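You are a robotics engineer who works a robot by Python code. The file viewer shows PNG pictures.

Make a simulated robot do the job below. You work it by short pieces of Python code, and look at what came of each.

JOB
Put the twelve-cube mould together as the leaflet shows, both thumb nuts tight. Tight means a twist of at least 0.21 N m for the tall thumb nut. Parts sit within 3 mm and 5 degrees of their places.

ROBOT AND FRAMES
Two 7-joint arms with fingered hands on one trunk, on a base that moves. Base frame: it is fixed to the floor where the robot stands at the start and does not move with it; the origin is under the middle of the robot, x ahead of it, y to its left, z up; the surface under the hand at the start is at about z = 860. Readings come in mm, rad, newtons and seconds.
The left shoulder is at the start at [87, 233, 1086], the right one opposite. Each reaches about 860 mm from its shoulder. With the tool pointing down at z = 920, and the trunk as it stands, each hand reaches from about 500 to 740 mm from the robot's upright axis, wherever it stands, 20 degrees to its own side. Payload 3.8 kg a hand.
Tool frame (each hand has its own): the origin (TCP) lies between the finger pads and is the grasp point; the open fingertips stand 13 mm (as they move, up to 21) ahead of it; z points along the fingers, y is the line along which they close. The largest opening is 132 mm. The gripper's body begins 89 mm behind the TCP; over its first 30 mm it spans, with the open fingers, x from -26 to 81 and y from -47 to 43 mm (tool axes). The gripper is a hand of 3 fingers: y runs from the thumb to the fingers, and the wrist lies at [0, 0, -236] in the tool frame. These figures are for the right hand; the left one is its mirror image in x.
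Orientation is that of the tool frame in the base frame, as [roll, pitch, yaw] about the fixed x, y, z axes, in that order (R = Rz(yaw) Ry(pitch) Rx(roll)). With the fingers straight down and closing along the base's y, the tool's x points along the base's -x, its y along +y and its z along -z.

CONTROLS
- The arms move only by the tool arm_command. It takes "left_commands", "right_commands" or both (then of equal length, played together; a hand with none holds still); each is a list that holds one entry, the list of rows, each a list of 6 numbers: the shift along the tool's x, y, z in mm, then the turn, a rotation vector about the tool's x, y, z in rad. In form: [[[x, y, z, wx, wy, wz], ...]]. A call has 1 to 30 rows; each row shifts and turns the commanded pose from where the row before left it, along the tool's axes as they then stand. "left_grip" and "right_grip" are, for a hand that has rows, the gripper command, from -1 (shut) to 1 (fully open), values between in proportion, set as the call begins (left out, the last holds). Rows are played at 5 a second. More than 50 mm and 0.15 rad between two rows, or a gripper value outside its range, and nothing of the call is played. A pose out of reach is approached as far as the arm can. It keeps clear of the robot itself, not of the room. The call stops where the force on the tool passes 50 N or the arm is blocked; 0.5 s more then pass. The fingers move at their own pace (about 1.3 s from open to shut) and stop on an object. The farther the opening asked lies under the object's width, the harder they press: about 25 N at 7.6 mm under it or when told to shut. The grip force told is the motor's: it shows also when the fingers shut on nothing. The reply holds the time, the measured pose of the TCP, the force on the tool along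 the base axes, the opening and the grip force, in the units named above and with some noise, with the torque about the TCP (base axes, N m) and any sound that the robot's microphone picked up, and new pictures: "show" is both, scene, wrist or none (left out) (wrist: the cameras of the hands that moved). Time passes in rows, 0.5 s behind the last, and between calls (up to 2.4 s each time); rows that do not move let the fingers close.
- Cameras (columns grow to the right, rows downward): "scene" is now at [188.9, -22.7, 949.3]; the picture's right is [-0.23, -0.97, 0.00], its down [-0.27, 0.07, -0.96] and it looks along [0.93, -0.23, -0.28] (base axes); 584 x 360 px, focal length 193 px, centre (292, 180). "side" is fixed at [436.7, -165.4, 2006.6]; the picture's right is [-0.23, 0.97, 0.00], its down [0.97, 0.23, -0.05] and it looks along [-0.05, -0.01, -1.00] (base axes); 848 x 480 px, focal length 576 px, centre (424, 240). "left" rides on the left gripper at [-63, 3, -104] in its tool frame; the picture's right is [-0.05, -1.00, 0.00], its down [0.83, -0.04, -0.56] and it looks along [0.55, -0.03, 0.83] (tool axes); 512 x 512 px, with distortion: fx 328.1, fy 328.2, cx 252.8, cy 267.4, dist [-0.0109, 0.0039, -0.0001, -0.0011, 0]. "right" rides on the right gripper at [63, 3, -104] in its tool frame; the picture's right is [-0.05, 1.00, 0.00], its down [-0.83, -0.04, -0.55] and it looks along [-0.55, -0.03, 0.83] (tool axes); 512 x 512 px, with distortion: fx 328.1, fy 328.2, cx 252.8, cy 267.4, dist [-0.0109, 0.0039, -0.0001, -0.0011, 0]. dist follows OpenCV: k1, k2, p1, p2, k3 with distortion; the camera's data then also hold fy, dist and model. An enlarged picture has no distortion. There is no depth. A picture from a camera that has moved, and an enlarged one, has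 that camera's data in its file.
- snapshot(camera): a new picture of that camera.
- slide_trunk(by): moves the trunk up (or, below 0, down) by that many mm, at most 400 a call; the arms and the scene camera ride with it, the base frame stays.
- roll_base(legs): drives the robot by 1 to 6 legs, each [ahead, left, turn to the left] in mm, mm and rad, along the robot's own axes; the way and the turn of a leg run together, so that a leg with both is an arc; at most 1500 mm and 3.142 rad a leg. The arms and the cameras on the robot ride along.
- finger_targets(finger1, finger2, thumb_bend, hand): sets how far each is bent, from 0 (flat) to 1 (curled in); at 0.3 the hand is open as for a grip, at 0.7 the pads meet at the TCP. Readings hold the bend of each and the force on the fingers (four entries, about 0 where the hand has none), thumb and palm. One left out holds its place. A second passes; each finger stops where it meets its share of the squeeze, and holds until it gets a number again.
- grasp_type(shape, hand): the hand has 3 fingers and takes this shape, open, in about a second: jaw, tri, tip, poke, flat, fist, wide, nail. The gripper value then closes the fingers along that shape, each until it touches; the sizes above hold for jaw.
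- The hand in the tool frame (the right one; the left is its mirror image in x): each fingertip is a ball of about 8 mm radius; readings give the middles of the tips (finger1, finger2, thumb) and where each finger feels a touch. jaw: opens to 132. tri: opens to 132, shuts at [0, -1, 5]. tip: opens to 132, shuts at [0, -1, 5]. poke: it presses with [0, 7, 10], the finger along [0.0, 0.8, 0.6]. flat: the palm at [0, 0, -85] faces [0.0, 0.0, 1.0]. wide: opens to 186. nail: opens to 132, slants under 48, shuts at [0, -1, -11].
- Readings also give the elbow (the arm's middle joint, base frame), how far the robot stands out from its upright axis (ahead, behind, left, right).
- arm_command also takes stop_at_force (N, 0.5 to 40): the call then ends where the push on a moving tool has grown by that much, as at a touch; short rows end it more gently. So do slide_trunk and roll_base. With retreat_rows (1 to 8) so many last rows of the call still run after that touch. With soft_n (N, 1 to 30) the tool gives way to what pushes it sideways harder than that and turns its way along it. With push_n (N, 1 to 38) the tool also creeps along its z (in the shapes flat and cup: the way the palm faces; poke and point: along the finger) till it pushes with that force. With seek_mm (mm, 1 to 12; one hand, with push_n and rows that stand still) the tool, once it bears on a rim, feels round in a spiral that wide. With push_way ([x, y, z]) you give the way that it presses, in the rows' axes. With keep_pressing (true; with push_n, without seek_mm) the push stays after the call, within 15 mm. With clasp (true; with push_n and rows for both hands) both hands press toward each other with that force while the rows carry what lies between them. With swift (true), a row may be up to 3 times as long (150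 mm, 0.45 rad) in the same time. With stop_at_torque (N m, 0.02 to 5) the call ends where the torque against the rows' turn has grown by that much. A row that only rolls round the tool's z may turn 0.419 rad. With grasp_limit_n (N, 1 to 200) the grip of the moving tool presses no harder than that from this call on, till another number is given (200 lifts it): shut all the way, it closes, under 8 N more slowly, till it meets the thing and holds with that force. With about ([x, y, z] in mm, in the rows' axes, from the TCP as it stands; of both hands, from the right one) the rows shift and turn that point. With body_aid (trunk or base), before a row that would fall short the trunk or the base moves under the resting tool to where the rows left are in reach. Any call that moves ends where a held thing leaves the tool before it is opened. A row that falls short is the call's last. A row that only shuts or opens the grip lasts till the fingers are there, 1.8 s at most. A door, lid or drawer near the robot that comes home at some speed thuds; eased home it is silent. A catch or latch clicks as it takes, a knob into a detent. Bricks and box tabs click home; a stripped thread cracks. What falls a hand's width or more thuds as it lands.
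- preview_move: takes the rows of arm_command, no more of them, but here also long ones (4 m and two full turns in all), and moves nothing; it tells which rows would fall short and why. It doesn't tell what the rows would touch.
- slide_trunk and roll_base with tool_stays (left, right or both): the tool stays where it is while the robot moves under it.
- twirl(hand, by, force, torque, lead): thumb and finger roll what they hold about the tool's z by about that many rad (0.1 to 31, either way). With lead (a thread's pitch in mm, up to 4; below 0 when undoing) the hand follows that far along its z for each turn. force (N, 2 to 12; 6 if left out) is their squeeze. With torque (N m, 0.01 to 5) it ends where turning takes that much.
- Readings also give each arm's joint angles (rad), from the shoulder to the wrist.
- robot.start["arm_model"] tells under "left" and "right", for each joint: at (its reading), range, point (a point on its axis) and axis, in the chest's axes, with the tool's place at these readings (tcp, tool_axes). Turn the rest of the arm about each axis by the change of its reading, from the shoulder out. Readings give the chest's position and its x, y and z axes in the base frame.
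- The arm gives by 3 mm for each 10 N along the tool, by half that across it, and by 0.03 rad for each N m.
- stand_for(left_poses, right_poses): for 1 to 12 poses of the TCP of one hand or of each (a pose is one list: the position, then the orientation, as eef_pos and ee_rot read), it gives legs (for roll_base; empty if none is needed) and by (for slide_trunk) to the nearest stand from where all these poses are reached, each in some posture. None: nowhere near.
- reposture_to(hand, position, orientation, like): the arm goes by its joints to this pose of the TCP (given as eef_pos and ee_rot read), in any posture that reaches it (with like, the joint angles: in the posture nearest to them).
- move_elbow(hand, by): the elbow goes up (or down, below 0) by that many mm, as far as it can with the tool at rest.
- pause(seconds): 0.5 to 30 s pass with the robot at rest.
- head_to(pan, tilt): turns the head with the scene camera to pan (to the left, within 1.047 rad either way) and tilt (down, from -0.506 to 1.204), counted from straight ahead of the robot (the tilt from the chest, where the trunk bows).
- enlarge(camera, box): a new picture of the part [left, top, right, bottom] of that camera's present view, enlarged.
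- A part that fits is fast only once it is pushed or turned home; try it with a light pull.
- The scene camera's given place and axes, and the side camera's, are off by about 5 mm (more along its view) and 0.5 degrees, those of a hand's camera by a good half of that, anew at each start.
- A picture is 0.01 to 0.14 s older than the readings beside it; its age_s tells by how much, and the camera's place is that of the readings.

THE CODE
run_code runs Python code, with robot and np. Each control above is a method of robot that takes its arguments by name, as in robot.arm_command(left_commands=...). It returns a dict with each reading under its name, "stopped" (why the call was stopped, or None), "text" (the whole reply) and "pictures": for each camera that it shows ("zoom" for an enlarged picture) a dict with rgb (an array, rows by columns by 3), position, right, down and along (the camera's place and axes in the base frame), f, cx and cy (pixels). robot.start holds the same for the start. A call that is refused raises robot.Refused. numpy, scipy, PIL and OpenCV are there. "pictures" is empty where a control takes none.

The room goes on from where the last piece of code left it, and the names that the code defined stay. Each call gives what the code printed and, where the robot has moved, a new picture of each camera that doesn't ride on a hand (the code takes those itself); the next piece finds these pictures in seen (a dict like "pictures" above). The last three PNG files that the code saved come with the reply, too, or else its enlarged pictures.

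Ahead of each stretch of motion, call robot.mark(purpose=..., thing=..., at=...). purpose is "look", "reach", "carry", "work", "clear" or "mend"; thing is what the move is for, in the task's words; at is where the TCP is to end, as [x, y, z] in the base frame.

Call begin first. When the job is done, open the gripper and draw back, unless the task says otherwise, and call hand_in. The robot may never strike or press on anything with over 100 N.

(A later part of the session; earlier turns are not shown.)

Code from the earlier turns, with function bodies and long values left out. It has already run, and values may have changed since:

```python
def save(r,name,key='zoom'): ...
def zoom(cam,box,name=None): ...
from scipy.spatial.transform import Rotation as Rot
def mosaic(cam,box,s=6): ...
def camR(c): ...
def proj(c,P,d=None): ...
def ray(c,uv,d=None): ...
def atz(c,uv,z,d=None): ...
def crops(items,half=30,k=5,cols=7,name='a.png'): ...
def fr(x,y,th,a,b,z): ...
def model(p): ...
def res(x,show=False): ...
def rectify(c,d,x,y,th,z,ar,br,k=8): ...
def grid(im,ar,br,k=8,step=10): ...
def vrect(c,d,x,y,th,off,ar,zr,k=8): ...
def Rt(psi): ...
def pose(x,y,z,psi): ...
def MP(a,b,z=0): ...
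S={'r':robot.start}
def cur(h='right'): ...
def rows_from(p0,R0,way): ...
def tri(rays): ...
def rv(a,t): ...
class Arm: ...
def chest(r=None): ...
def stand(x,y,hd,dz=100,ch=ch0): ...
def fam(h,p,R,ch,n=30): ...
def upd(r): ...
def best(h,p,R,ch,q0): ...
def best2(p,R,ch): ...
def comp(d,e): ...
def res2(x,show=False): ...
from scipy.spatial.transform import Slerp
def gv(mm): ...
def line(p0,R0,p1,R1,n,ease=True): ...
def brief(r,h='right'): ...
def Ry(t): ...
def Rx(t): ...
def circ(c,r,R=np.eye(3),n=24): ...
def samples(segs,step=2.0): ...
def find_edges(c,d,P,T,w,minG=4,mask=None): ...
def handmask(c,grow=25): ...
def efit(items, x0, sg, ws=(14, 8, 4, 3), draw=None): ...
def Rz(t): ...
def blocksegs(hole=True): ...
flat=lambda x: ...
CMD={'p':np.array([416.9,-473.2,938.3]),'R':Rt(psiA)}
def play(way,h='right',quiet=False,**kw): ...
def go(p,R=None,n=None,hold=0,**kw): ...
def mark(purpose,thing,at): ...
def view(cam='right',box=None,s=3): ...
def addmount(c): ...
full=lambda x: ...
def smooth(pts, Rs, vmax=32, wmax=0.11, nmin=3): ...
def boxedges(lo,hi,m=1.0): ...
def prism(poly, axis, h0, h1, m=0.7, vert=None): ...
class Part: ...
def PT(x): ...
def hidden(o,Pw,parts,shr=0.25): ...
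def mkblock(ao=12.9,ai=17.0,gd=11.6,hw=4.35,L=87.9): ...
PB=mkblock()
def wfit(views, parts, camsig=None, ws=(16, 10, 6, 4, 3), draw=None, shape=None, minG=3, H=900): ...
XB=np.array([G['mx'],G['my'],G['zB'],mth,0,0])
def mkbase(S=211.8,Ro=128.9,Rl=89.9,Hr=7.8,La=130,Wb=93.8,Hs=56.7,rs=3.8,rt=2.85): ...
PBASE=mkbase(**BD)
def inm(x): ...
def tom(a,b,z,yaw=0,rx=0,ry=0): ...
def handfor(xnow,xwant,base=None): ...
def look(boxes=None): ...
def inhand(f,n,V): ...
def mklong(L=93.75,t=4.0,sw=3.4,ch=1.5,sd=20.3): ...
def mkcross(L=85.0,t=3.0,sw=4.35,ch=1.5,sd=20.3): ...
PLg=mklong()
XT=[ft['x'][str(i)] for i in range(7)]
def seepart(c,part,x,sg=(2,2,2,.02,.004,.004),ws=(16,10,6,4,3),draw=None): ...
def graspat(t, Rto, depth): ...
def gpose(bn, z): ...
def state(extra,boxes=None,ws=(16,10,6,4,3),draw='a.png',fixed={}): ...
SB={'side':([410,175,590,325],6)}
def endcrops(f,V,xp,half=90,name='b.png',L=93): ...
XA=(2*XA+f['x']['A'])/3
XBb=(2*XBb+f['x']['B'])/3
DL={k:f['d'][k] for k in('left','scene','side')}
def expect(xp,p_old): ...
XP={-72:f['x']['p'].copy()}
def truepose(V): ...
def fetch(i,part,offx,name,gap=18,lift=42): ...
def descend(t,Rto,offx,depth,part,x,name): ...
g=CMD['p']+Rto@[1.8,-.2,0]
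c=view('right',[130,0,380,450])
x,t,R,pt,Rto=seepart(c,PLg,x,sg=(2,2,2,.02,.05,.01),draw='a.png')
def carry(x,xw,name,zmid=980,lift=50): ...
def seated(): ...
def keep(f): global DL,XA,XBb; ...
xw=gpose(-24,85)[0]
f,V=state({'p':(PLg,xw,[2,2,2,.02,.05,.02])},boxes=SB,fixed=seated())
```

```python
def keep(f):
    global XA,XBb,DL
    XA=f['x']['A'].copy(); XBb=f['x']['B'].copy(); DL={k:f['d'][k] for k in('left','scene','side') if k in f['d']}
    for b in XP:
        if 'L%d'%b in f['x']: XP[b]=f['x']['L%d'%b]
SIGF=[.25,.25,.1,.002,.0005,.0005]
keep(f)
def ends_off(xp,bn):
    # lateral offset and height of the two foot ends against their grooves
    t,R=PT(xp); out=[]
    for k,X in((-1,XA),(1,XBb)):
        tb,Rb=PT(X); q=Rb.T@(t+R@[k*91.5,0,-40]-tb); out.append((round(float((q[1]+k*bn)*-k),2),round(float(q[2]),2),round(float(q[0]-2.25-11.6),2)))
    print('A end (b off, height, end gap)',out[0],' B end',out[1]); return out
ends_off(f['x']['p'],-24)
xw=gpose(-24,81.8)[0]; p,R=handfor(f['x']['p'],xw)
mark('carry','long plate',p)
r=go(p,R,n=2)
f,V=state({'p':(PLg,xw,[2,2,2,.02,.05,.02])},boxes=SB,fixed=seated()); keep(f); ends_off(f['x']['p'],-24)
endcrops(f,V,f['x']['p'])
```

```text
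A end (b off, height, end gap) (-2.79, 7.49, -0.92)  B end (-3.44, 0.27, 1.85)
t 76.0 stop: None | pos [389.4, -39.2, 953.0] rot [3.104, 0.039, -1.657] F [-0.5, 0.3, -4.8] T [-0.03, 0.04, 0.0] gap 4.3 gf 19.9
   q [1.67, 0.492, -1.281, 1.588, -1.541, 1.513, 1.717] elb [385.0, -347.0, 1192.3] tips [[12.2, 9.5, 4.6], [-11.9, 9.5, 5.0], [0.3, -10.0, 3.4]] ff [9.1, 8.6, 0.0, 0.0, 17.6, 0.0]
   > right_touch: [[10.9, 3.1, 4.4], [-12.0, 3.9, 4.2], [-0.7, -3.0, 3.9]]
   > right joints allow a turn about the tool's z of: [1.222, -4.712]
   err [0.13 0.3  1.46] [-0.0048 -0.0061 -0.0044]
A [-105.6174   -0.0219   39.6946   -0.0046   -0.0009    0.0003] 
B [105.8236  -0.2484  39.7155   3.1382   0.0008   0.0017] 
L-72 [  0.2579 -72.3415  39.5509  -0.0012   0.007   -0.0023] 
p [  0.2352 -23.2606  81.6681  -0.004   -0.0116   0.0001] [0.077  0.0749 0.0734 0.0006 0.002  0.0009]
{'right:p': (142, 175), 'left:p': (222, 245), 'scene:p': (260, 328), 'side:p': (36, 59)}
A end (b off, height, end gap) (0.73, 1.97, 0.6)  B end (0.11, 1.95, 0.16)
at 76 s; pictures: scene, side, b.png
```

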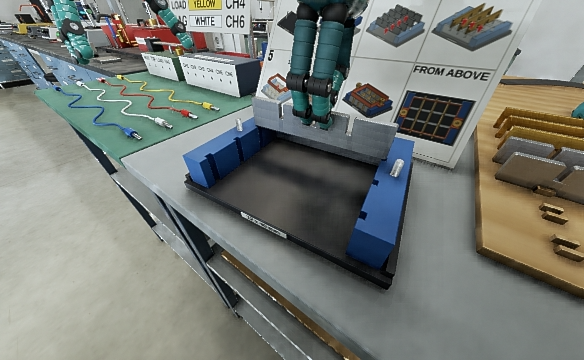

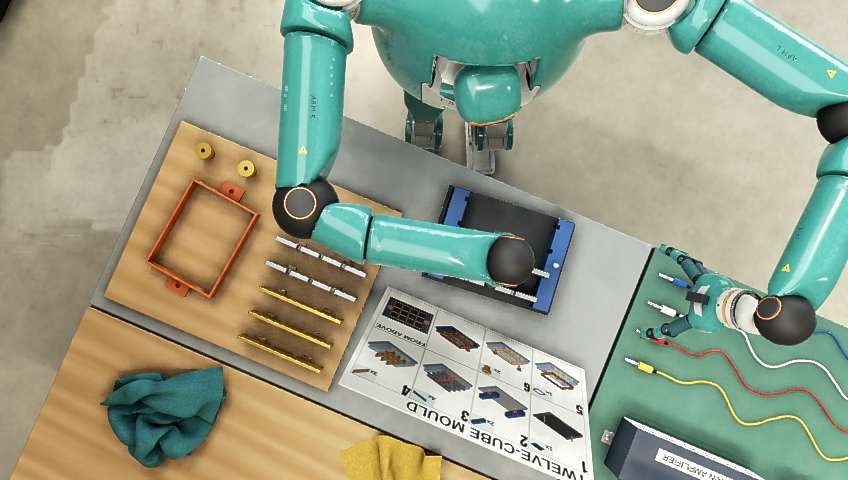

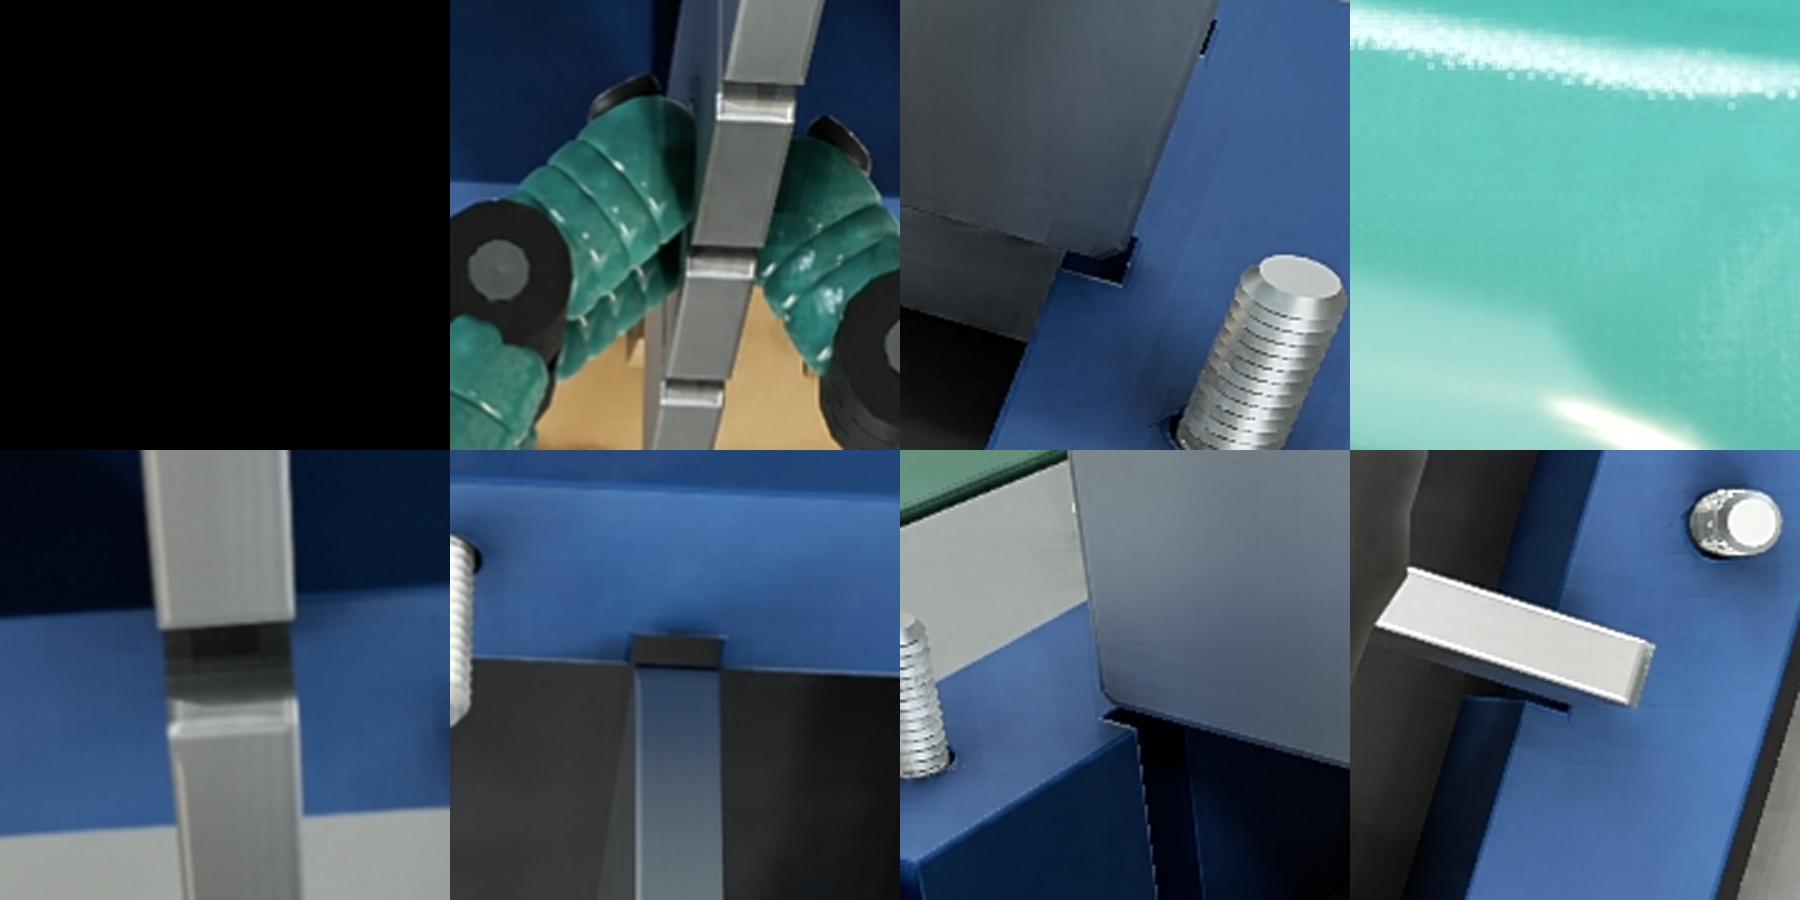

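```python
SIGF=[.8,.8,.15,.005,.0005,.0005]
def refit(f,V,extra,ws=(6,4,3)):
    for k in V: V[k]['d']=f['d'][k]
    f=wfit(V,{'base':(PBASE,XB,None),'A':(PB,XA,SIGF),'B':(PB,XBb,SIGF),**seated(),**extra},ws=ws)
    for n in f['sd']: print(n,inm(f['x'][n]).round(4),f['sd'][n].round(3))
    return f
f=refit(f,V,{'p':(PLg,f['x']['p'],[2,2,2,.02,.05,.02])}); keep(f); ends_off(f['x']['p'],-24)
def insert(f,bn,force=4):
    ztop=inm(f['x']['p'])[2]; z0=min(ztop-.3,81.3); xw=gpose(bn,z0)[0]; p,R=handfor(f['x']['p'],xw)
    mark('carry','long plate',p+[0,0,39.7-z0])
    way=[(p+[0,0,-dz],R) for dz in(0,0.7,1.5,2.4,3.5,5,7,10,14,19,24,29,33,37,40,42,43.5)]
    r=play(way,stop_at_force=force)
    CMD['p']=np.r_[p[:2],CMD['p'][2]]; CMD['R']=R
    xg=xw.copy(); xg[2]=max(XB[2]+39.7,xw[2]-(p[2]-cur()[0][2]+1))
    f,V=state({'p':(PLg,xg,[2,2,3,.02,.05,.03])},boxes=SB,fixed=seated()); keep(f); ends_off(f['x']['p'],bn)
    endcrops(f,V,f['x']['p']); return f,V
f,V=insert(f,-24)
```

```text
A [-105.6057   -0.0691   39.7039   -0.0045   -0.0009    0.0002] [0.078 0.055 0.091 0.001 0.    0.   ]
B [105.8279  -0.2227  39.7044   3.1383   0.0008   0.0016] [0.063 0.059 0.061 0.001 0.    0.   ]
L-72 [  0.2792 -72.3335  39.557   -0.0008   0.005   -0.0023] [0.054 0.093 0.077 0.001 0.003 0.001]
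p [  0.264  -23.2539  81.6699  -0.0039  -0.012    0.0004] [0.078 0.076 0.076 0.001 0.002 0.001]
A end (b off, height, end gap) (0.75, 1.98, 0.61)  B end (0.09, 1.94, 0.15)
t 79.8 stop: None | pos [389.1, -40.4, 910.4] rot [3.081, 0.037, -1.649] F [0.9, -0.8, 0.3] T [-0.03, 0.0, 0.01] gap 4.3 gf 20.6
   q [1.606, 0.468, -1.323, 1.555, -1.587, 1.461, 1.682] elb [384.6, -349.7, 1170.6] tips [[12.2, 9.5, 4.6], [-11.9, 9.5, 5.0], [0.3, -10.0, 3.4]] ff [9.4, 9.0, 0.0, 0.0, 18.3, 0.1]
   > right_touch: [[12.4, 3.3, 4.1], [-12.4, 3.9, 5.1], [-0.3, -3.8, 4.6]]
   > right joints allow a turn about the tool's z of: [1.222, -4.538]
   err [-0.99 -0.6   2.74] [-0.0062  0.0051  0.0011]
A [-105.5954   -0.1985   39.6752   -0.0043   -0.001     0.0002] 
B [105.8639  -0.1812  39.7417   3.1389   0.0008   0.0014] 
L-72 [  0.347  -72.363   39.5456  -0.0004   0.0031  -0.0022] 
p [ -0.1937 -23.8255  39.5772  -0.0005  -0.021   -0.0002] [0.0707 0.0795 0.0838 0.0007 0.0031 0.0011]
{'right:p': (190, 212), 'left:p': (133, 151), 'scene:p': (132, 176), 'side:p': (40, 43)}
A end (b off, height, end gap) (-0.32, -40.13, 0.17)  B end (-0.53, -40.14, 0.69)
at 80 s; pictures: scene, side, b.png
```

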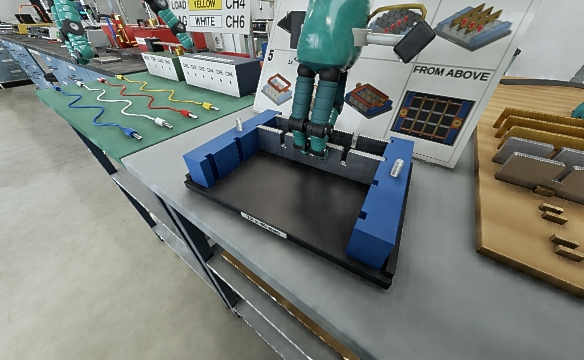

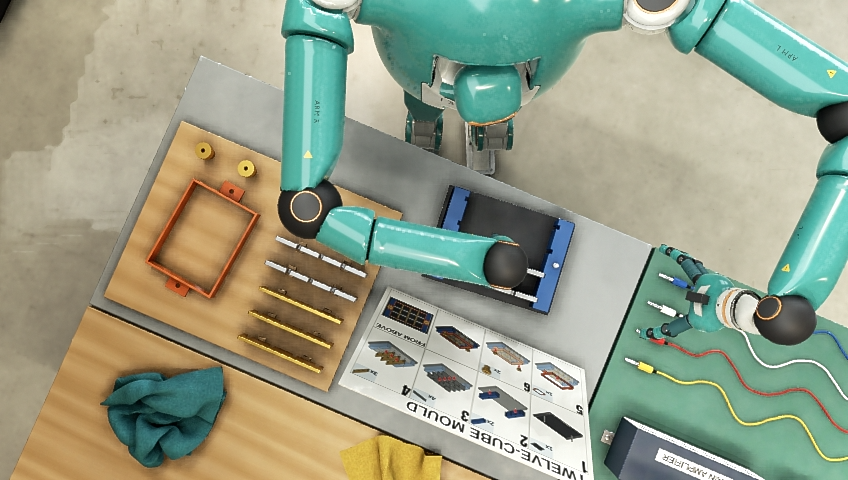

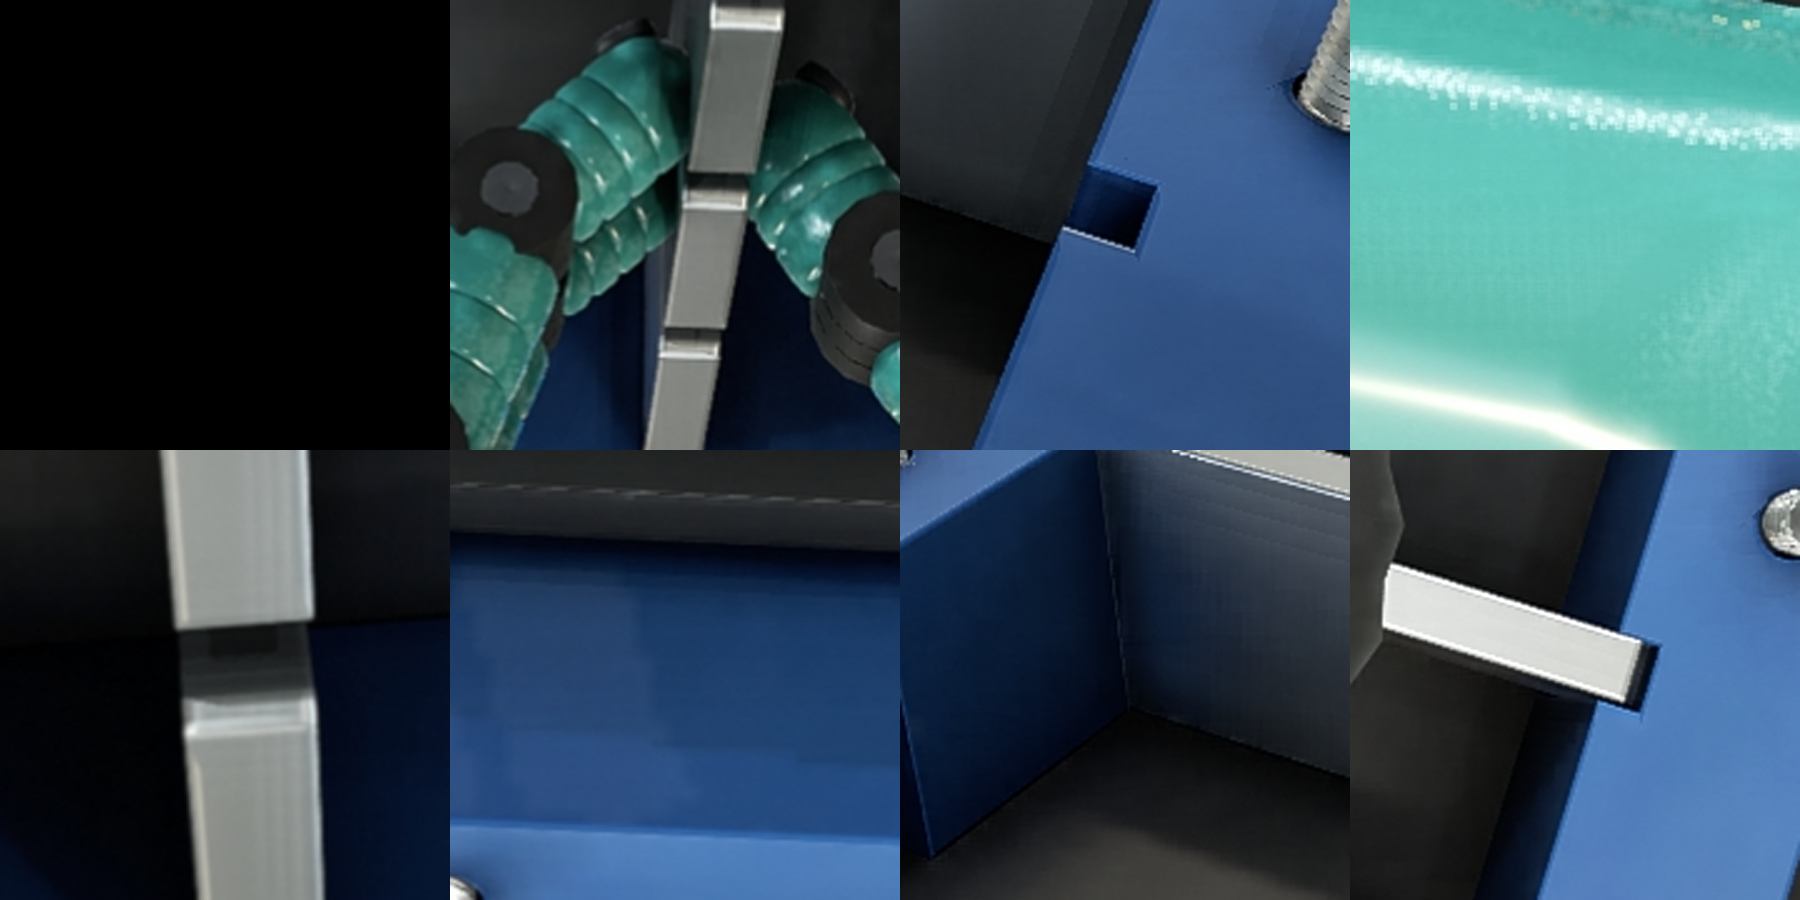

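```python
XP[-24]=f['x']['p'].copy()
mark('clear','long plate',CMD['p'])
r=go(CMD['p'],n=1,right_grip=gv(18))
assert max(r['right_finger forces'])<1
x,t,R,pt,Rto=fetch(2,PLg,7.0,'long plate')
x,t,R,pt,Rto=descend(t,Rto,7.0,10,PLg,x,'long plate')
```

```text
t 80.9 stop: None | pos [390.5, -40.3, 908.1] rot [3.081, 0.037, -1.649] F [-0.2, -0.1, 0.0] T [-0.01, -0.01, 0.0] gap 17.6 gf 0.0
   q [1.604, 0.466, -1.325, 1.555, -1.588, 1.457, 1.682] elb [385.3, -346.9, 1167.6] tips [[12.3, 16.2, 5.0], [-12.0, 17.6, 4.7], [-0.8, -17.8, 4.5]] ff [0.0, 0.0, 0.1, 0.0, 0.0, 0.1]
   > left_mean force: [0.09, 0.14, 0.13]
   > right_mean force: [0.01, -0.03, 0.62]
   > right joints allow a turn about the tool's z of: [1.222, -4.538]
   err [ 0.41 -0.5   0.44] [-0.0062  0.0051  0.0011]
13 every row is in reach
right fingertips at the last pose, as now bent (base frame): [[437.0, -377.0, 927.0], [440.0, -354.0, 927.0], [472.0, -371.0, 928.0]]
t 84.0 stop: None | pos [453.0, -367.7, 931.2] rot [3.139, -0.006, -1.744] F [-0.8, -0.4, -0.3] T [0.02, 0.02, 0.0] gap 17.6 gf 0.0
   q [1.375, 1.368, -1.257, 1.97, -1.536, 1.415, 1.281] elb [298.3, -615.2, 1216.8] tips [[12.3, 16.2, 5.0], [-12.0, 17.6, 4.7], [-0.8, -17.8, 4.5]] ff [0.0, 0.0, 0.0, 0.1, 0.0, 0.0]
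   > right joints allow a turn about the tool's z of: [1.571, -4.189]
   err [-2.85  0.86  1.2 ] [-0.0055  0.0036  0.0003]
part [ 458.3506 -361.8225  912.2123    1.3996   -0.0053    0.0025] {'right:p': (305, 356)} in tool [-7.71 -1.8  18.44] tool [ 455.28 -368.97  930.71]
t 85.5 stop: None | pos [455.8, -368.2, 907.6] rot [-3.141, -0.007, -1.745] F [0.4, 0.4, -0.1] T [0.01, -0.01, -0.01] gap 17.6 gf 0.0
   q [1.335, 1.34, -1.276, 1.953, -1.581, 1.375, 1.285] elb [301.2, -614.6, 1206.4] tips [[12.3, 16.2, 5.0], [-12.0, 17.6, 4.7], [-0.8, -17.8, 4.5]] ff [0.1, 0.0, 0.0, 0.1, 0.0, 0.0]
   > right joints allow a turn about the tool's z of: [1.571, -4.189]
   err [-1.9   0.15  2.05] [-0.007   0.0006 -0.0006]
part [ 457.107  -361.9433  914.2819    1.3984   -0.0004    0.0039] {'right:p': (193, 255)} in tool [-6.07  0.12 -6.59] tool [ 456.16 -367.99  907.73]
at 85 s; pictures: scene, side, a.png
```

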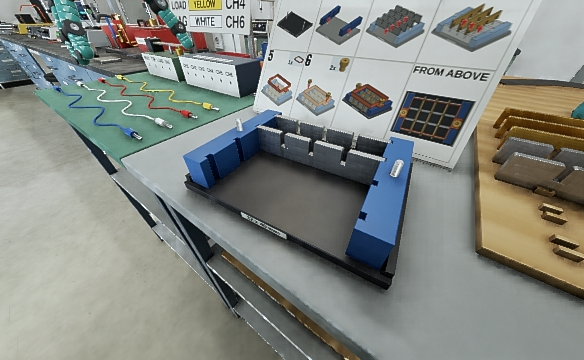

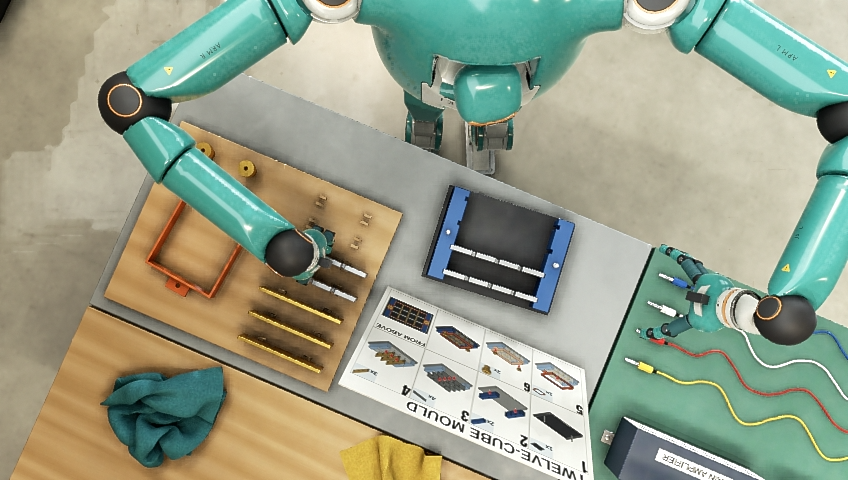

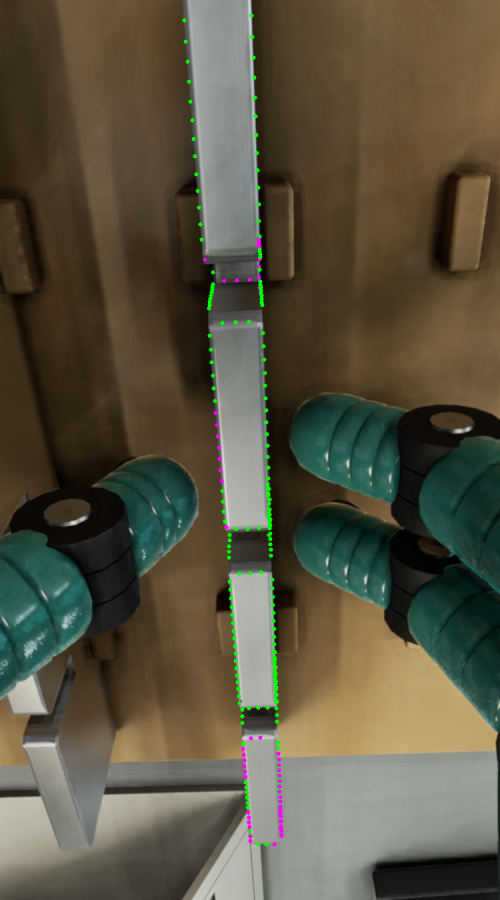

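```python
def grip(x,part,name,dx=0,limit=20):
    g=CMD['p']+CMD['R']@[dx,0,0]; mark('reach',name,g)
    r=go(g,n=1,right_grip=-1,grasp_limit_n=limit)
    c=view('right',[130,0,380,450]); addmount(c)
    return seepart(c,part,x,sg=(2,2,2,.02,.05,.01),draw='a.png')[0]
x=grip(x,PLg,'long plate',0.8)
tch=np.array(S['r']['right_touch']); assert len(tch)==3 and tch[0,1]>2.5 and tch[1,1]>2.5,tch
x[2]=913.6; x[4]=-0.045; x[5]=0.035
xw=gpose(24,85.5)[0]
r=carry(x,xw,'long plate')
f,V=state({'p':(PLg,xw,[2,2,2,.02,.05,.02])},boxes=SB,fixed=seated()); keep(f); ends_off(f['x']['p'],24)
```

```text
t 87.4 stop: None | pos [455.8, -368.7, 906.5] rot [3.14, -0.007, -1.745] F [-1.6, 0.0, 0.2] T [-0.01, 0.06, -0.02] gap 4.7 gf 19.8
   q [1.335, 1.342, -1.276, 1.951, -1.581, 1.377, 1.281] elb [297.4, -615.8, 1201.9] tips [[11.1, 9.0, 4.4], [-12.6, 9.2, 5.0], [0.2, -10.4, 3.0]] ff [9.2, 9.8, 0.0, 0.0, 17.3, 0.0]
   > right_touch: [[11.7, 4.5, 5.0], [-11.7, 3.4, 5.7], [-0.2, -4.3, 2.7]]
   > right joints allow a turn about the tool's z of: [1.571, -4.189]
   err [-1.76  0.44  0.95] [-0.0066  0.0028 -0.0007]
part [ 457.3955 -361.2342  913.1072    1.3998    0.0038    0.0065] {'right:p': (240, 288)} in tool [-7.09 -0.66 -7.08] tool [ 455.51 -368.16  906.09]
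14 every row is in reach
right fingertips at the last pose, as now bent (base frame): [[332.0, -47.0, 949.0], [334.0, -23.0, 950.0], [352.0, -36.0, 951.0]]
t 90.8 stop: None | pos [342.6, -36.5, 954.6] rot [3.094, 0.031, -1.652] F [-0.1, -0.6, -4.4] T [-0.06, 0.0, 0.03] gap 4.4 gf 20.3
   q [1.693, 0.476, -1.292, 1.709, -1.524, 1.506, 1.854] elb [384.6, -341.4, 1194.9] tips [[11.1, 9.0, 4.4], [-12.6, 9.2, 5.0], [0.2, -10.4, 3.0]] ff [8.9, 8.6, 0.0, 0.1, 17.6, 0.0]
   > right_touch: [[10.3, 2.1, 5.2], [-12.1, 2.6, 5.4], [0.4, -5.0, 3.7]]
   > right joints allow a turn about the tool's z of: [1.047, -4.712]
   err [-0.01 -0.64  0.78] [-0.0037  0.0028 -0.0014]
A [-105.6081   -0.1411   39.6996   -0.0042   -0.001     0.0001] 
B [105.8299  -0.2395  39.7271   3.1384   0.001    0.0013] 
L-72 [  0.2842 -72.455   39.5146   0.0001   0.0024  -0.002 ] 
L-24 [ -0.2689 -23.8026  39.5994  -0.0004  -0.0165  -0.0006] 
p [ 0.4559 22.1452 83.9602  0.0028  0.0022 -0.0132] [0.0731 0.079  0.0695 0.0006 0.0019 0.0009]
{'right:p': (153, 179), 'left:p': (198, 236), 'scene:p': (279, 325), 'side:p': (56, 63)}
A end (b off, height, end gap) (-1.82, 3.08, 1.16)  B end (-1.32, 5.49, -0.43)
at 91 s; pictures: scene, side
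```

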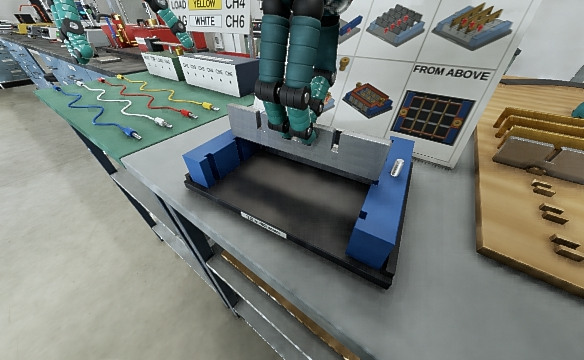

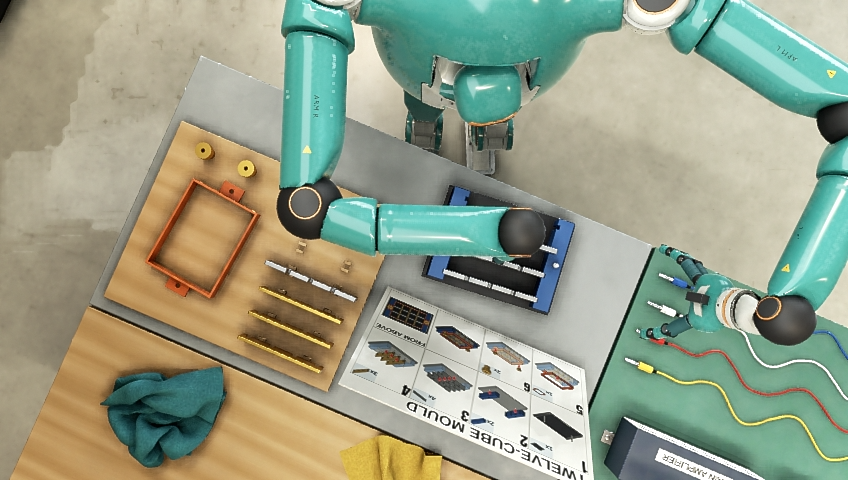

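```python
def align(f,bn,z=81.6):
    xw=gpose(bn,z)[0]; p,R=handfor(f['x']['p'],xw)
    mark('carry','long plate',p)
    r=go(p,R,n=2)
    f,V=state({'p':(PLg,xw,[2,2,2,.02,.05,.02])},boxes=SB,fixed=seated()); keep(f); e=ends_off(f['x']['p'],bn)
    endcrops(f,V,f['x']['p']); return f,V,e
f,V,e=align(f,24)
```

```text
t 91.6 stop: None | pos [341.2, -35.7, 952.2] rot [3.098, 0.023, -1.651] F [-0.2, 0.3, -4.9] T [-0.04, 0.01, 0.0] gap 4.4 gf 19.8
   q [1.695, 0.471, -1.299, 1.712, -1.527, 1.51, 1.862] elb [386.8, -338.7, 1192.0] tips [[11.1, 9.0, 4.4], [-12.6, 9.2, 5.0], [0.2, -10.4, 3.0]] ff [8.9, 8.6, 0.0, 0.0, 17.7, 0.0]
   > right_touch: [[11.6, 1.9, 5.7], [-12.5, 2.5, 4.7], [-0.1, -5.4, 4.4]]
   > right joints allow a turn about the tool's z of: [1.047, -4.712]
   err [0.27 0.37 0.64] [0.0014 0.0006 0.0023]
A [-105.6288   -0.1868   39.6648   -0.0043   -0.0011    0.0001] 
B [105.8202  -0.279   39.7178   3.1384   0.0011   0.0013] 
L-72 [  0.2707 -72.5013  39.5119   0.0003   0.0025  -0.0017] 
L-24 [ -0.3099 -23.8264  39.606   -0.0001  -0.0128  -0.0009] 
p [-0.2449 24.3518 81.8924  0.0024 -0.0041 -0.0035] [0.0708 0.0773 0.0681 0.0006 0.0018 0.0008]
{'right:p': (151, 178), 'left:p': (199, 238), 'scene:p': (286, 318), 'side:p': (54, 61)}
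A end (b off, height, end gap) (0.21, 1.94, 0.07)  B end (0.64, 2.54, 0.65)
at 92 s; pictures: scene, side, b.png
```

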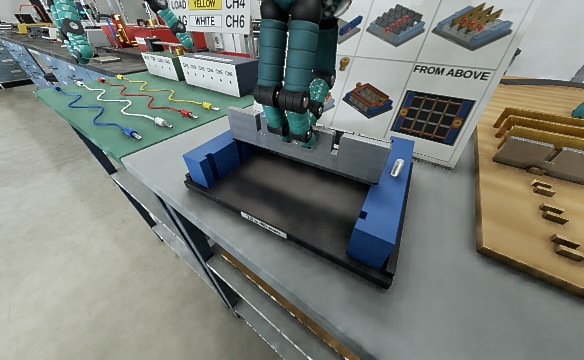

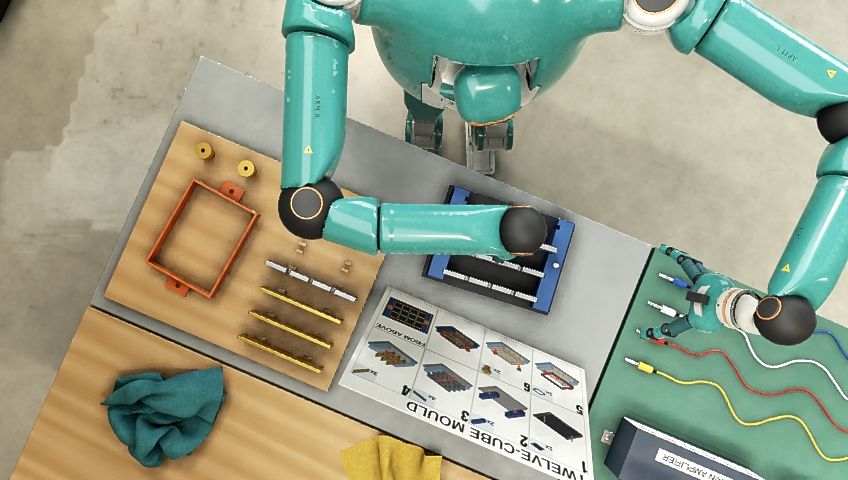

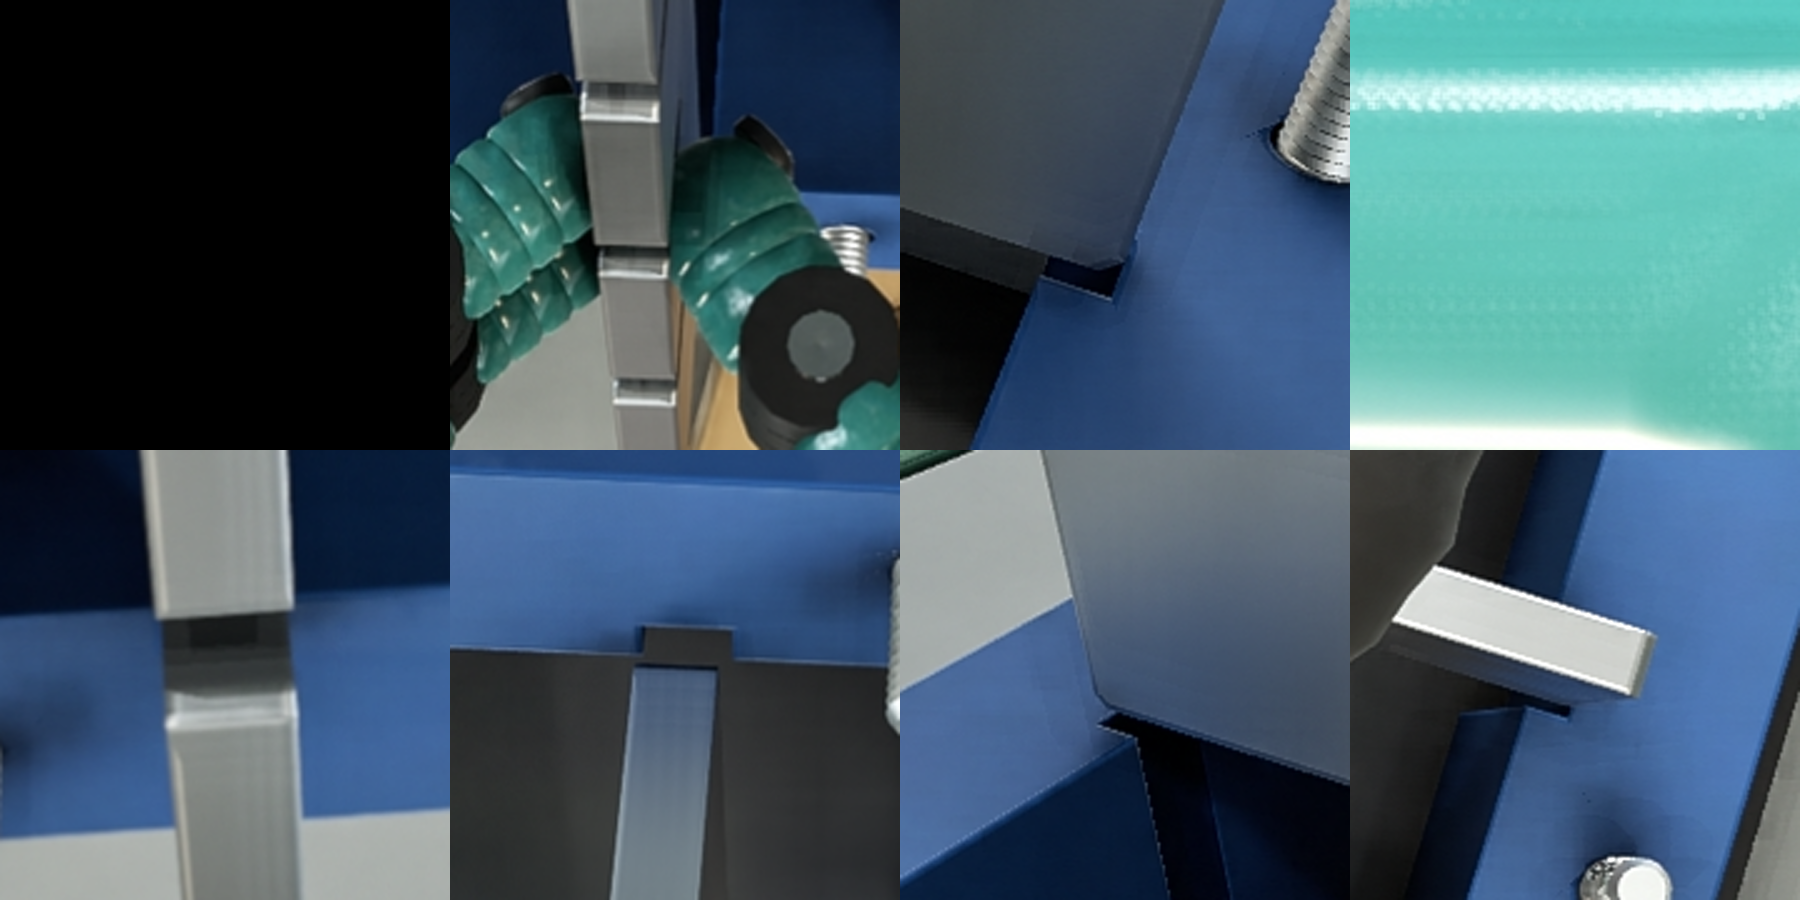

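```python
f,V=insert(f,24)
```

```text
t 95.2 stop: None | pos [341.0, -35.8, 909.0] rot [3.09, 0.018, -1.66] F [0.9, -1.0, -1.8] T [-0.02, 0.03, -0.02] gap 3.1 gf 20.0
   q [1.634, 0.442, -1.351, 1.686, -1.59, 1.459, 1.859] elb [382.2, -337.3, 1172.1] tips [[11.1, 9.0, 4.4], [-12.6, 9.2, 5.0], [-0.9, -10.3, 4.4]] ff [8.7, 9.0, 0.0, 0.0, 18.0, 0.0]
   > right_touch: [[10.9, 3.0, 4.8], [-12.0, 3.4, 5.0], [0.3, -5.4, 4.0]]
   > right joints allow a turn about the tool's z of: [1.047, -4.712]
   err [-0.5  -0.09  1.51] [ 0.0003  0.0047 -0.0041]
A [-105.6118   -0.1184   39.6836   -0.004    -0.0012   -0.    ] 
B [105.8194  -0.2634  39.7188   3.1385   0.0012   0.0012] 
L-72 [  0.3504 -72.4769  39.5165   0.0004   0.0026  -0.0014] 
L-24 [ -0.2997 -23.813   39.5977   0.      -0.0121  -0.001 ] 
p [ 0.7214 24.0406 39.4459  0.0003 -0.001  -0.0007] [0.0586 0.0779 0.0766 0.0006 0.0042 0.001 ]
{'right:p': (159, 177), 'left:p': (131, 149), 'scene:p': (138, 187), 'side:p': (34, 36)}
A end (b off, height, end gap) (0.2, -40.27, 0.92)  B end (0.3, -40.16, -0.16)
at 95 s; pictures: scene, side, b.png
```

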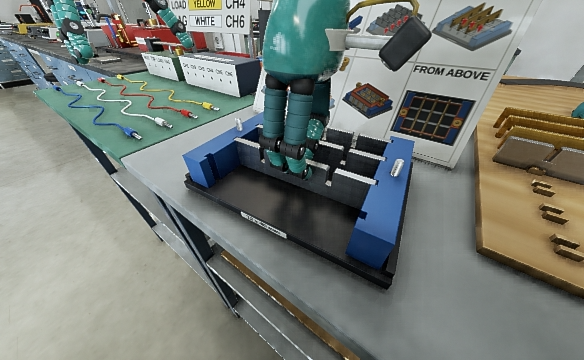

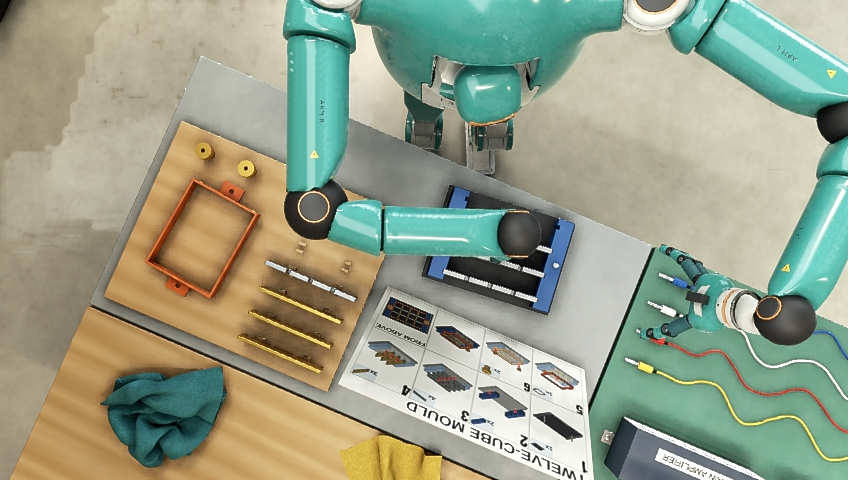

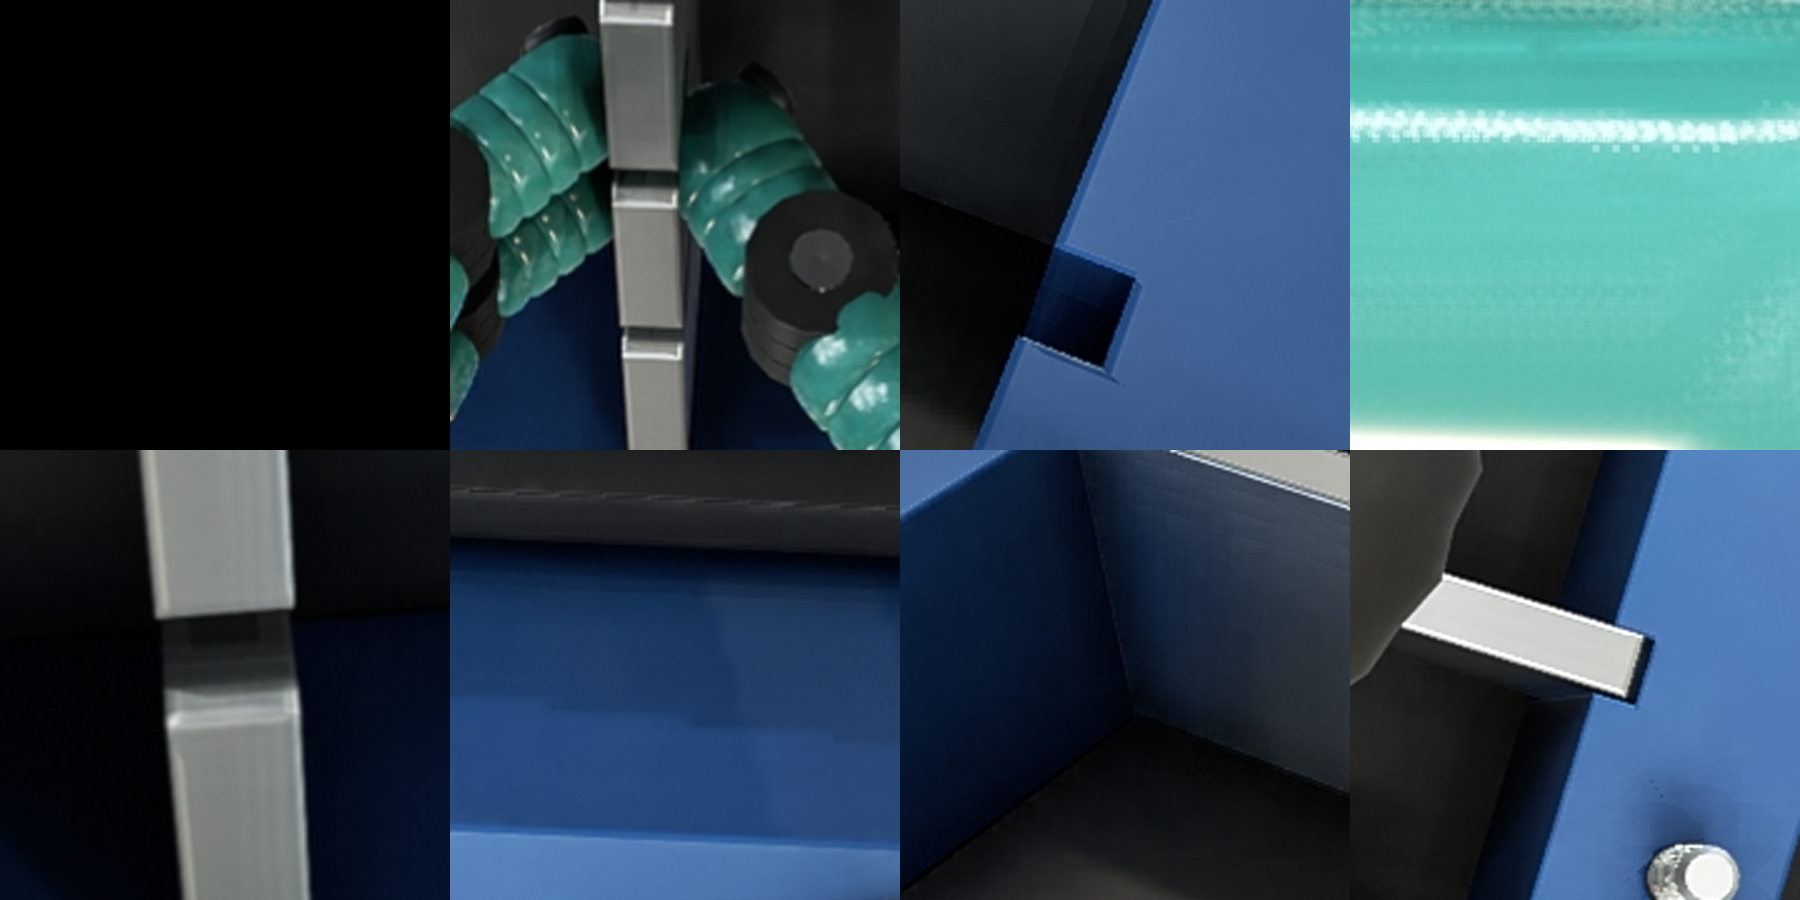

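```python
XP[24]=f['x']['p'].copy()
mark('clear','long plate',CMD['p'])
r=go(CMD['p'],n=1,right_grip=gv(18))
assert max(r['right_finger forces'])<1
x,t,R,pt,Rto=fetch(3,PLg,7.6,'long plate')
x,t,R,pt,Rto=descend(t,Rto,7.8,10,PLg,x,'long plate')
```

```text
t 96.4 stop: None | pos [339.7, -34.9, 909.0] rot [3.095, 0.013, -1.661] F [-0.5, -0.4, -0.3] T [0.01, 0.02, 0.03] gap 17.3 gf 0.1
   q [1.635, 0.438, -1.356, 1.686, -1.595, 1.461, 1.864] elb [383.4, -332.8, 1171.6] tips [[12.3, 17.2, 5.5], [-12.2, 16.9, 5.5], [0.1, -18.3, 4.3]] ff [0.0, 0.0, 0.0, 0.0, 0.0, 0.1]
   > left_mean force: [0.18, -0.17, -0.24]
   > right_mean force: [0.58, -0.14, 0.63]
   > right joints allow a turn about the tool's z of: [1.047, -4.712]
   err [-1.8   0.81  1.51] [-0.0051  0.0002 -0.0052]
14 every row is in reach
right fingertips at the last pose, as now bent (base frame): [[484.0, -387.0, 927.0], [489.0, -363.0, 925.0], [521.0, -381.0, 927.0]]
t 99.6 stop: None | pos [503.5, -377.3, 932.9] rot [3.137, -0.005, -1.745] F [0.7, 0.8, -0.4] T [0.0, -0.04, -0.01] gap 17.7 gf 0.1
   q [1.384, 1.3, -1.244, 1.758, -1.522, 1.445, 1.133] elb [311.3, -602.8, 1206.2] tips [[12.3, 17.2, 5.5], [-12.2, 16.9, 5.5], [0.1, -18.3, 4.3]] ff [0.0, 0.0, 0.0, 0.0, 0.1, 0.1]
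   > right joints allow a turn about the tool's z of: [1.745, -4.014]
   err [-1.5   0.47  2.9 ] [-0.0041  0.0054 -0.0009]
part [ 506.1753 -370.6609  913.5619    1.3995   -0.001     0.0018] {'right:p': (327, 354)} in tool [-7.92 -1.56 18.16] tool [ 503.35 -378.12  931.77]
t 100.9 stop: None | pos [505.5, -378.0, 906.9] rot [3.139, -0.005, -1.745] F [0.1, 0.3, -0.1] T [-0.02, -0.04, 0.0] gap 17.7 gf 0.1
   q [1.346, 1.278, -1.26, 1.744, -1.559, 1.403, 1.134] elb [312.1, -600.9, 1196.8] tips [[12.3, 17.2, 5.5], [-12.2, 16.9, 5.5], [0.1, -18.3, 4.3]] ff [0.1, 0.1, 0.1, 0.1, 0.0, 0.1]
   > right joints allow a turn about the tool's z of: [1.745, -4.014]
   err [-0.96  0.02  1.07] [-0.0045  0.0034 -0.0009]
part [ 507.2319 -370.6042  913.4326    1.3983    0.0063    0.005 ] {'right:p': (324, 348)} in tool [-7.54 -0.6  -6.23] tool [ 505.31 -377.97  907.26]
at 101 s; pictures: scene, side, a.png
```

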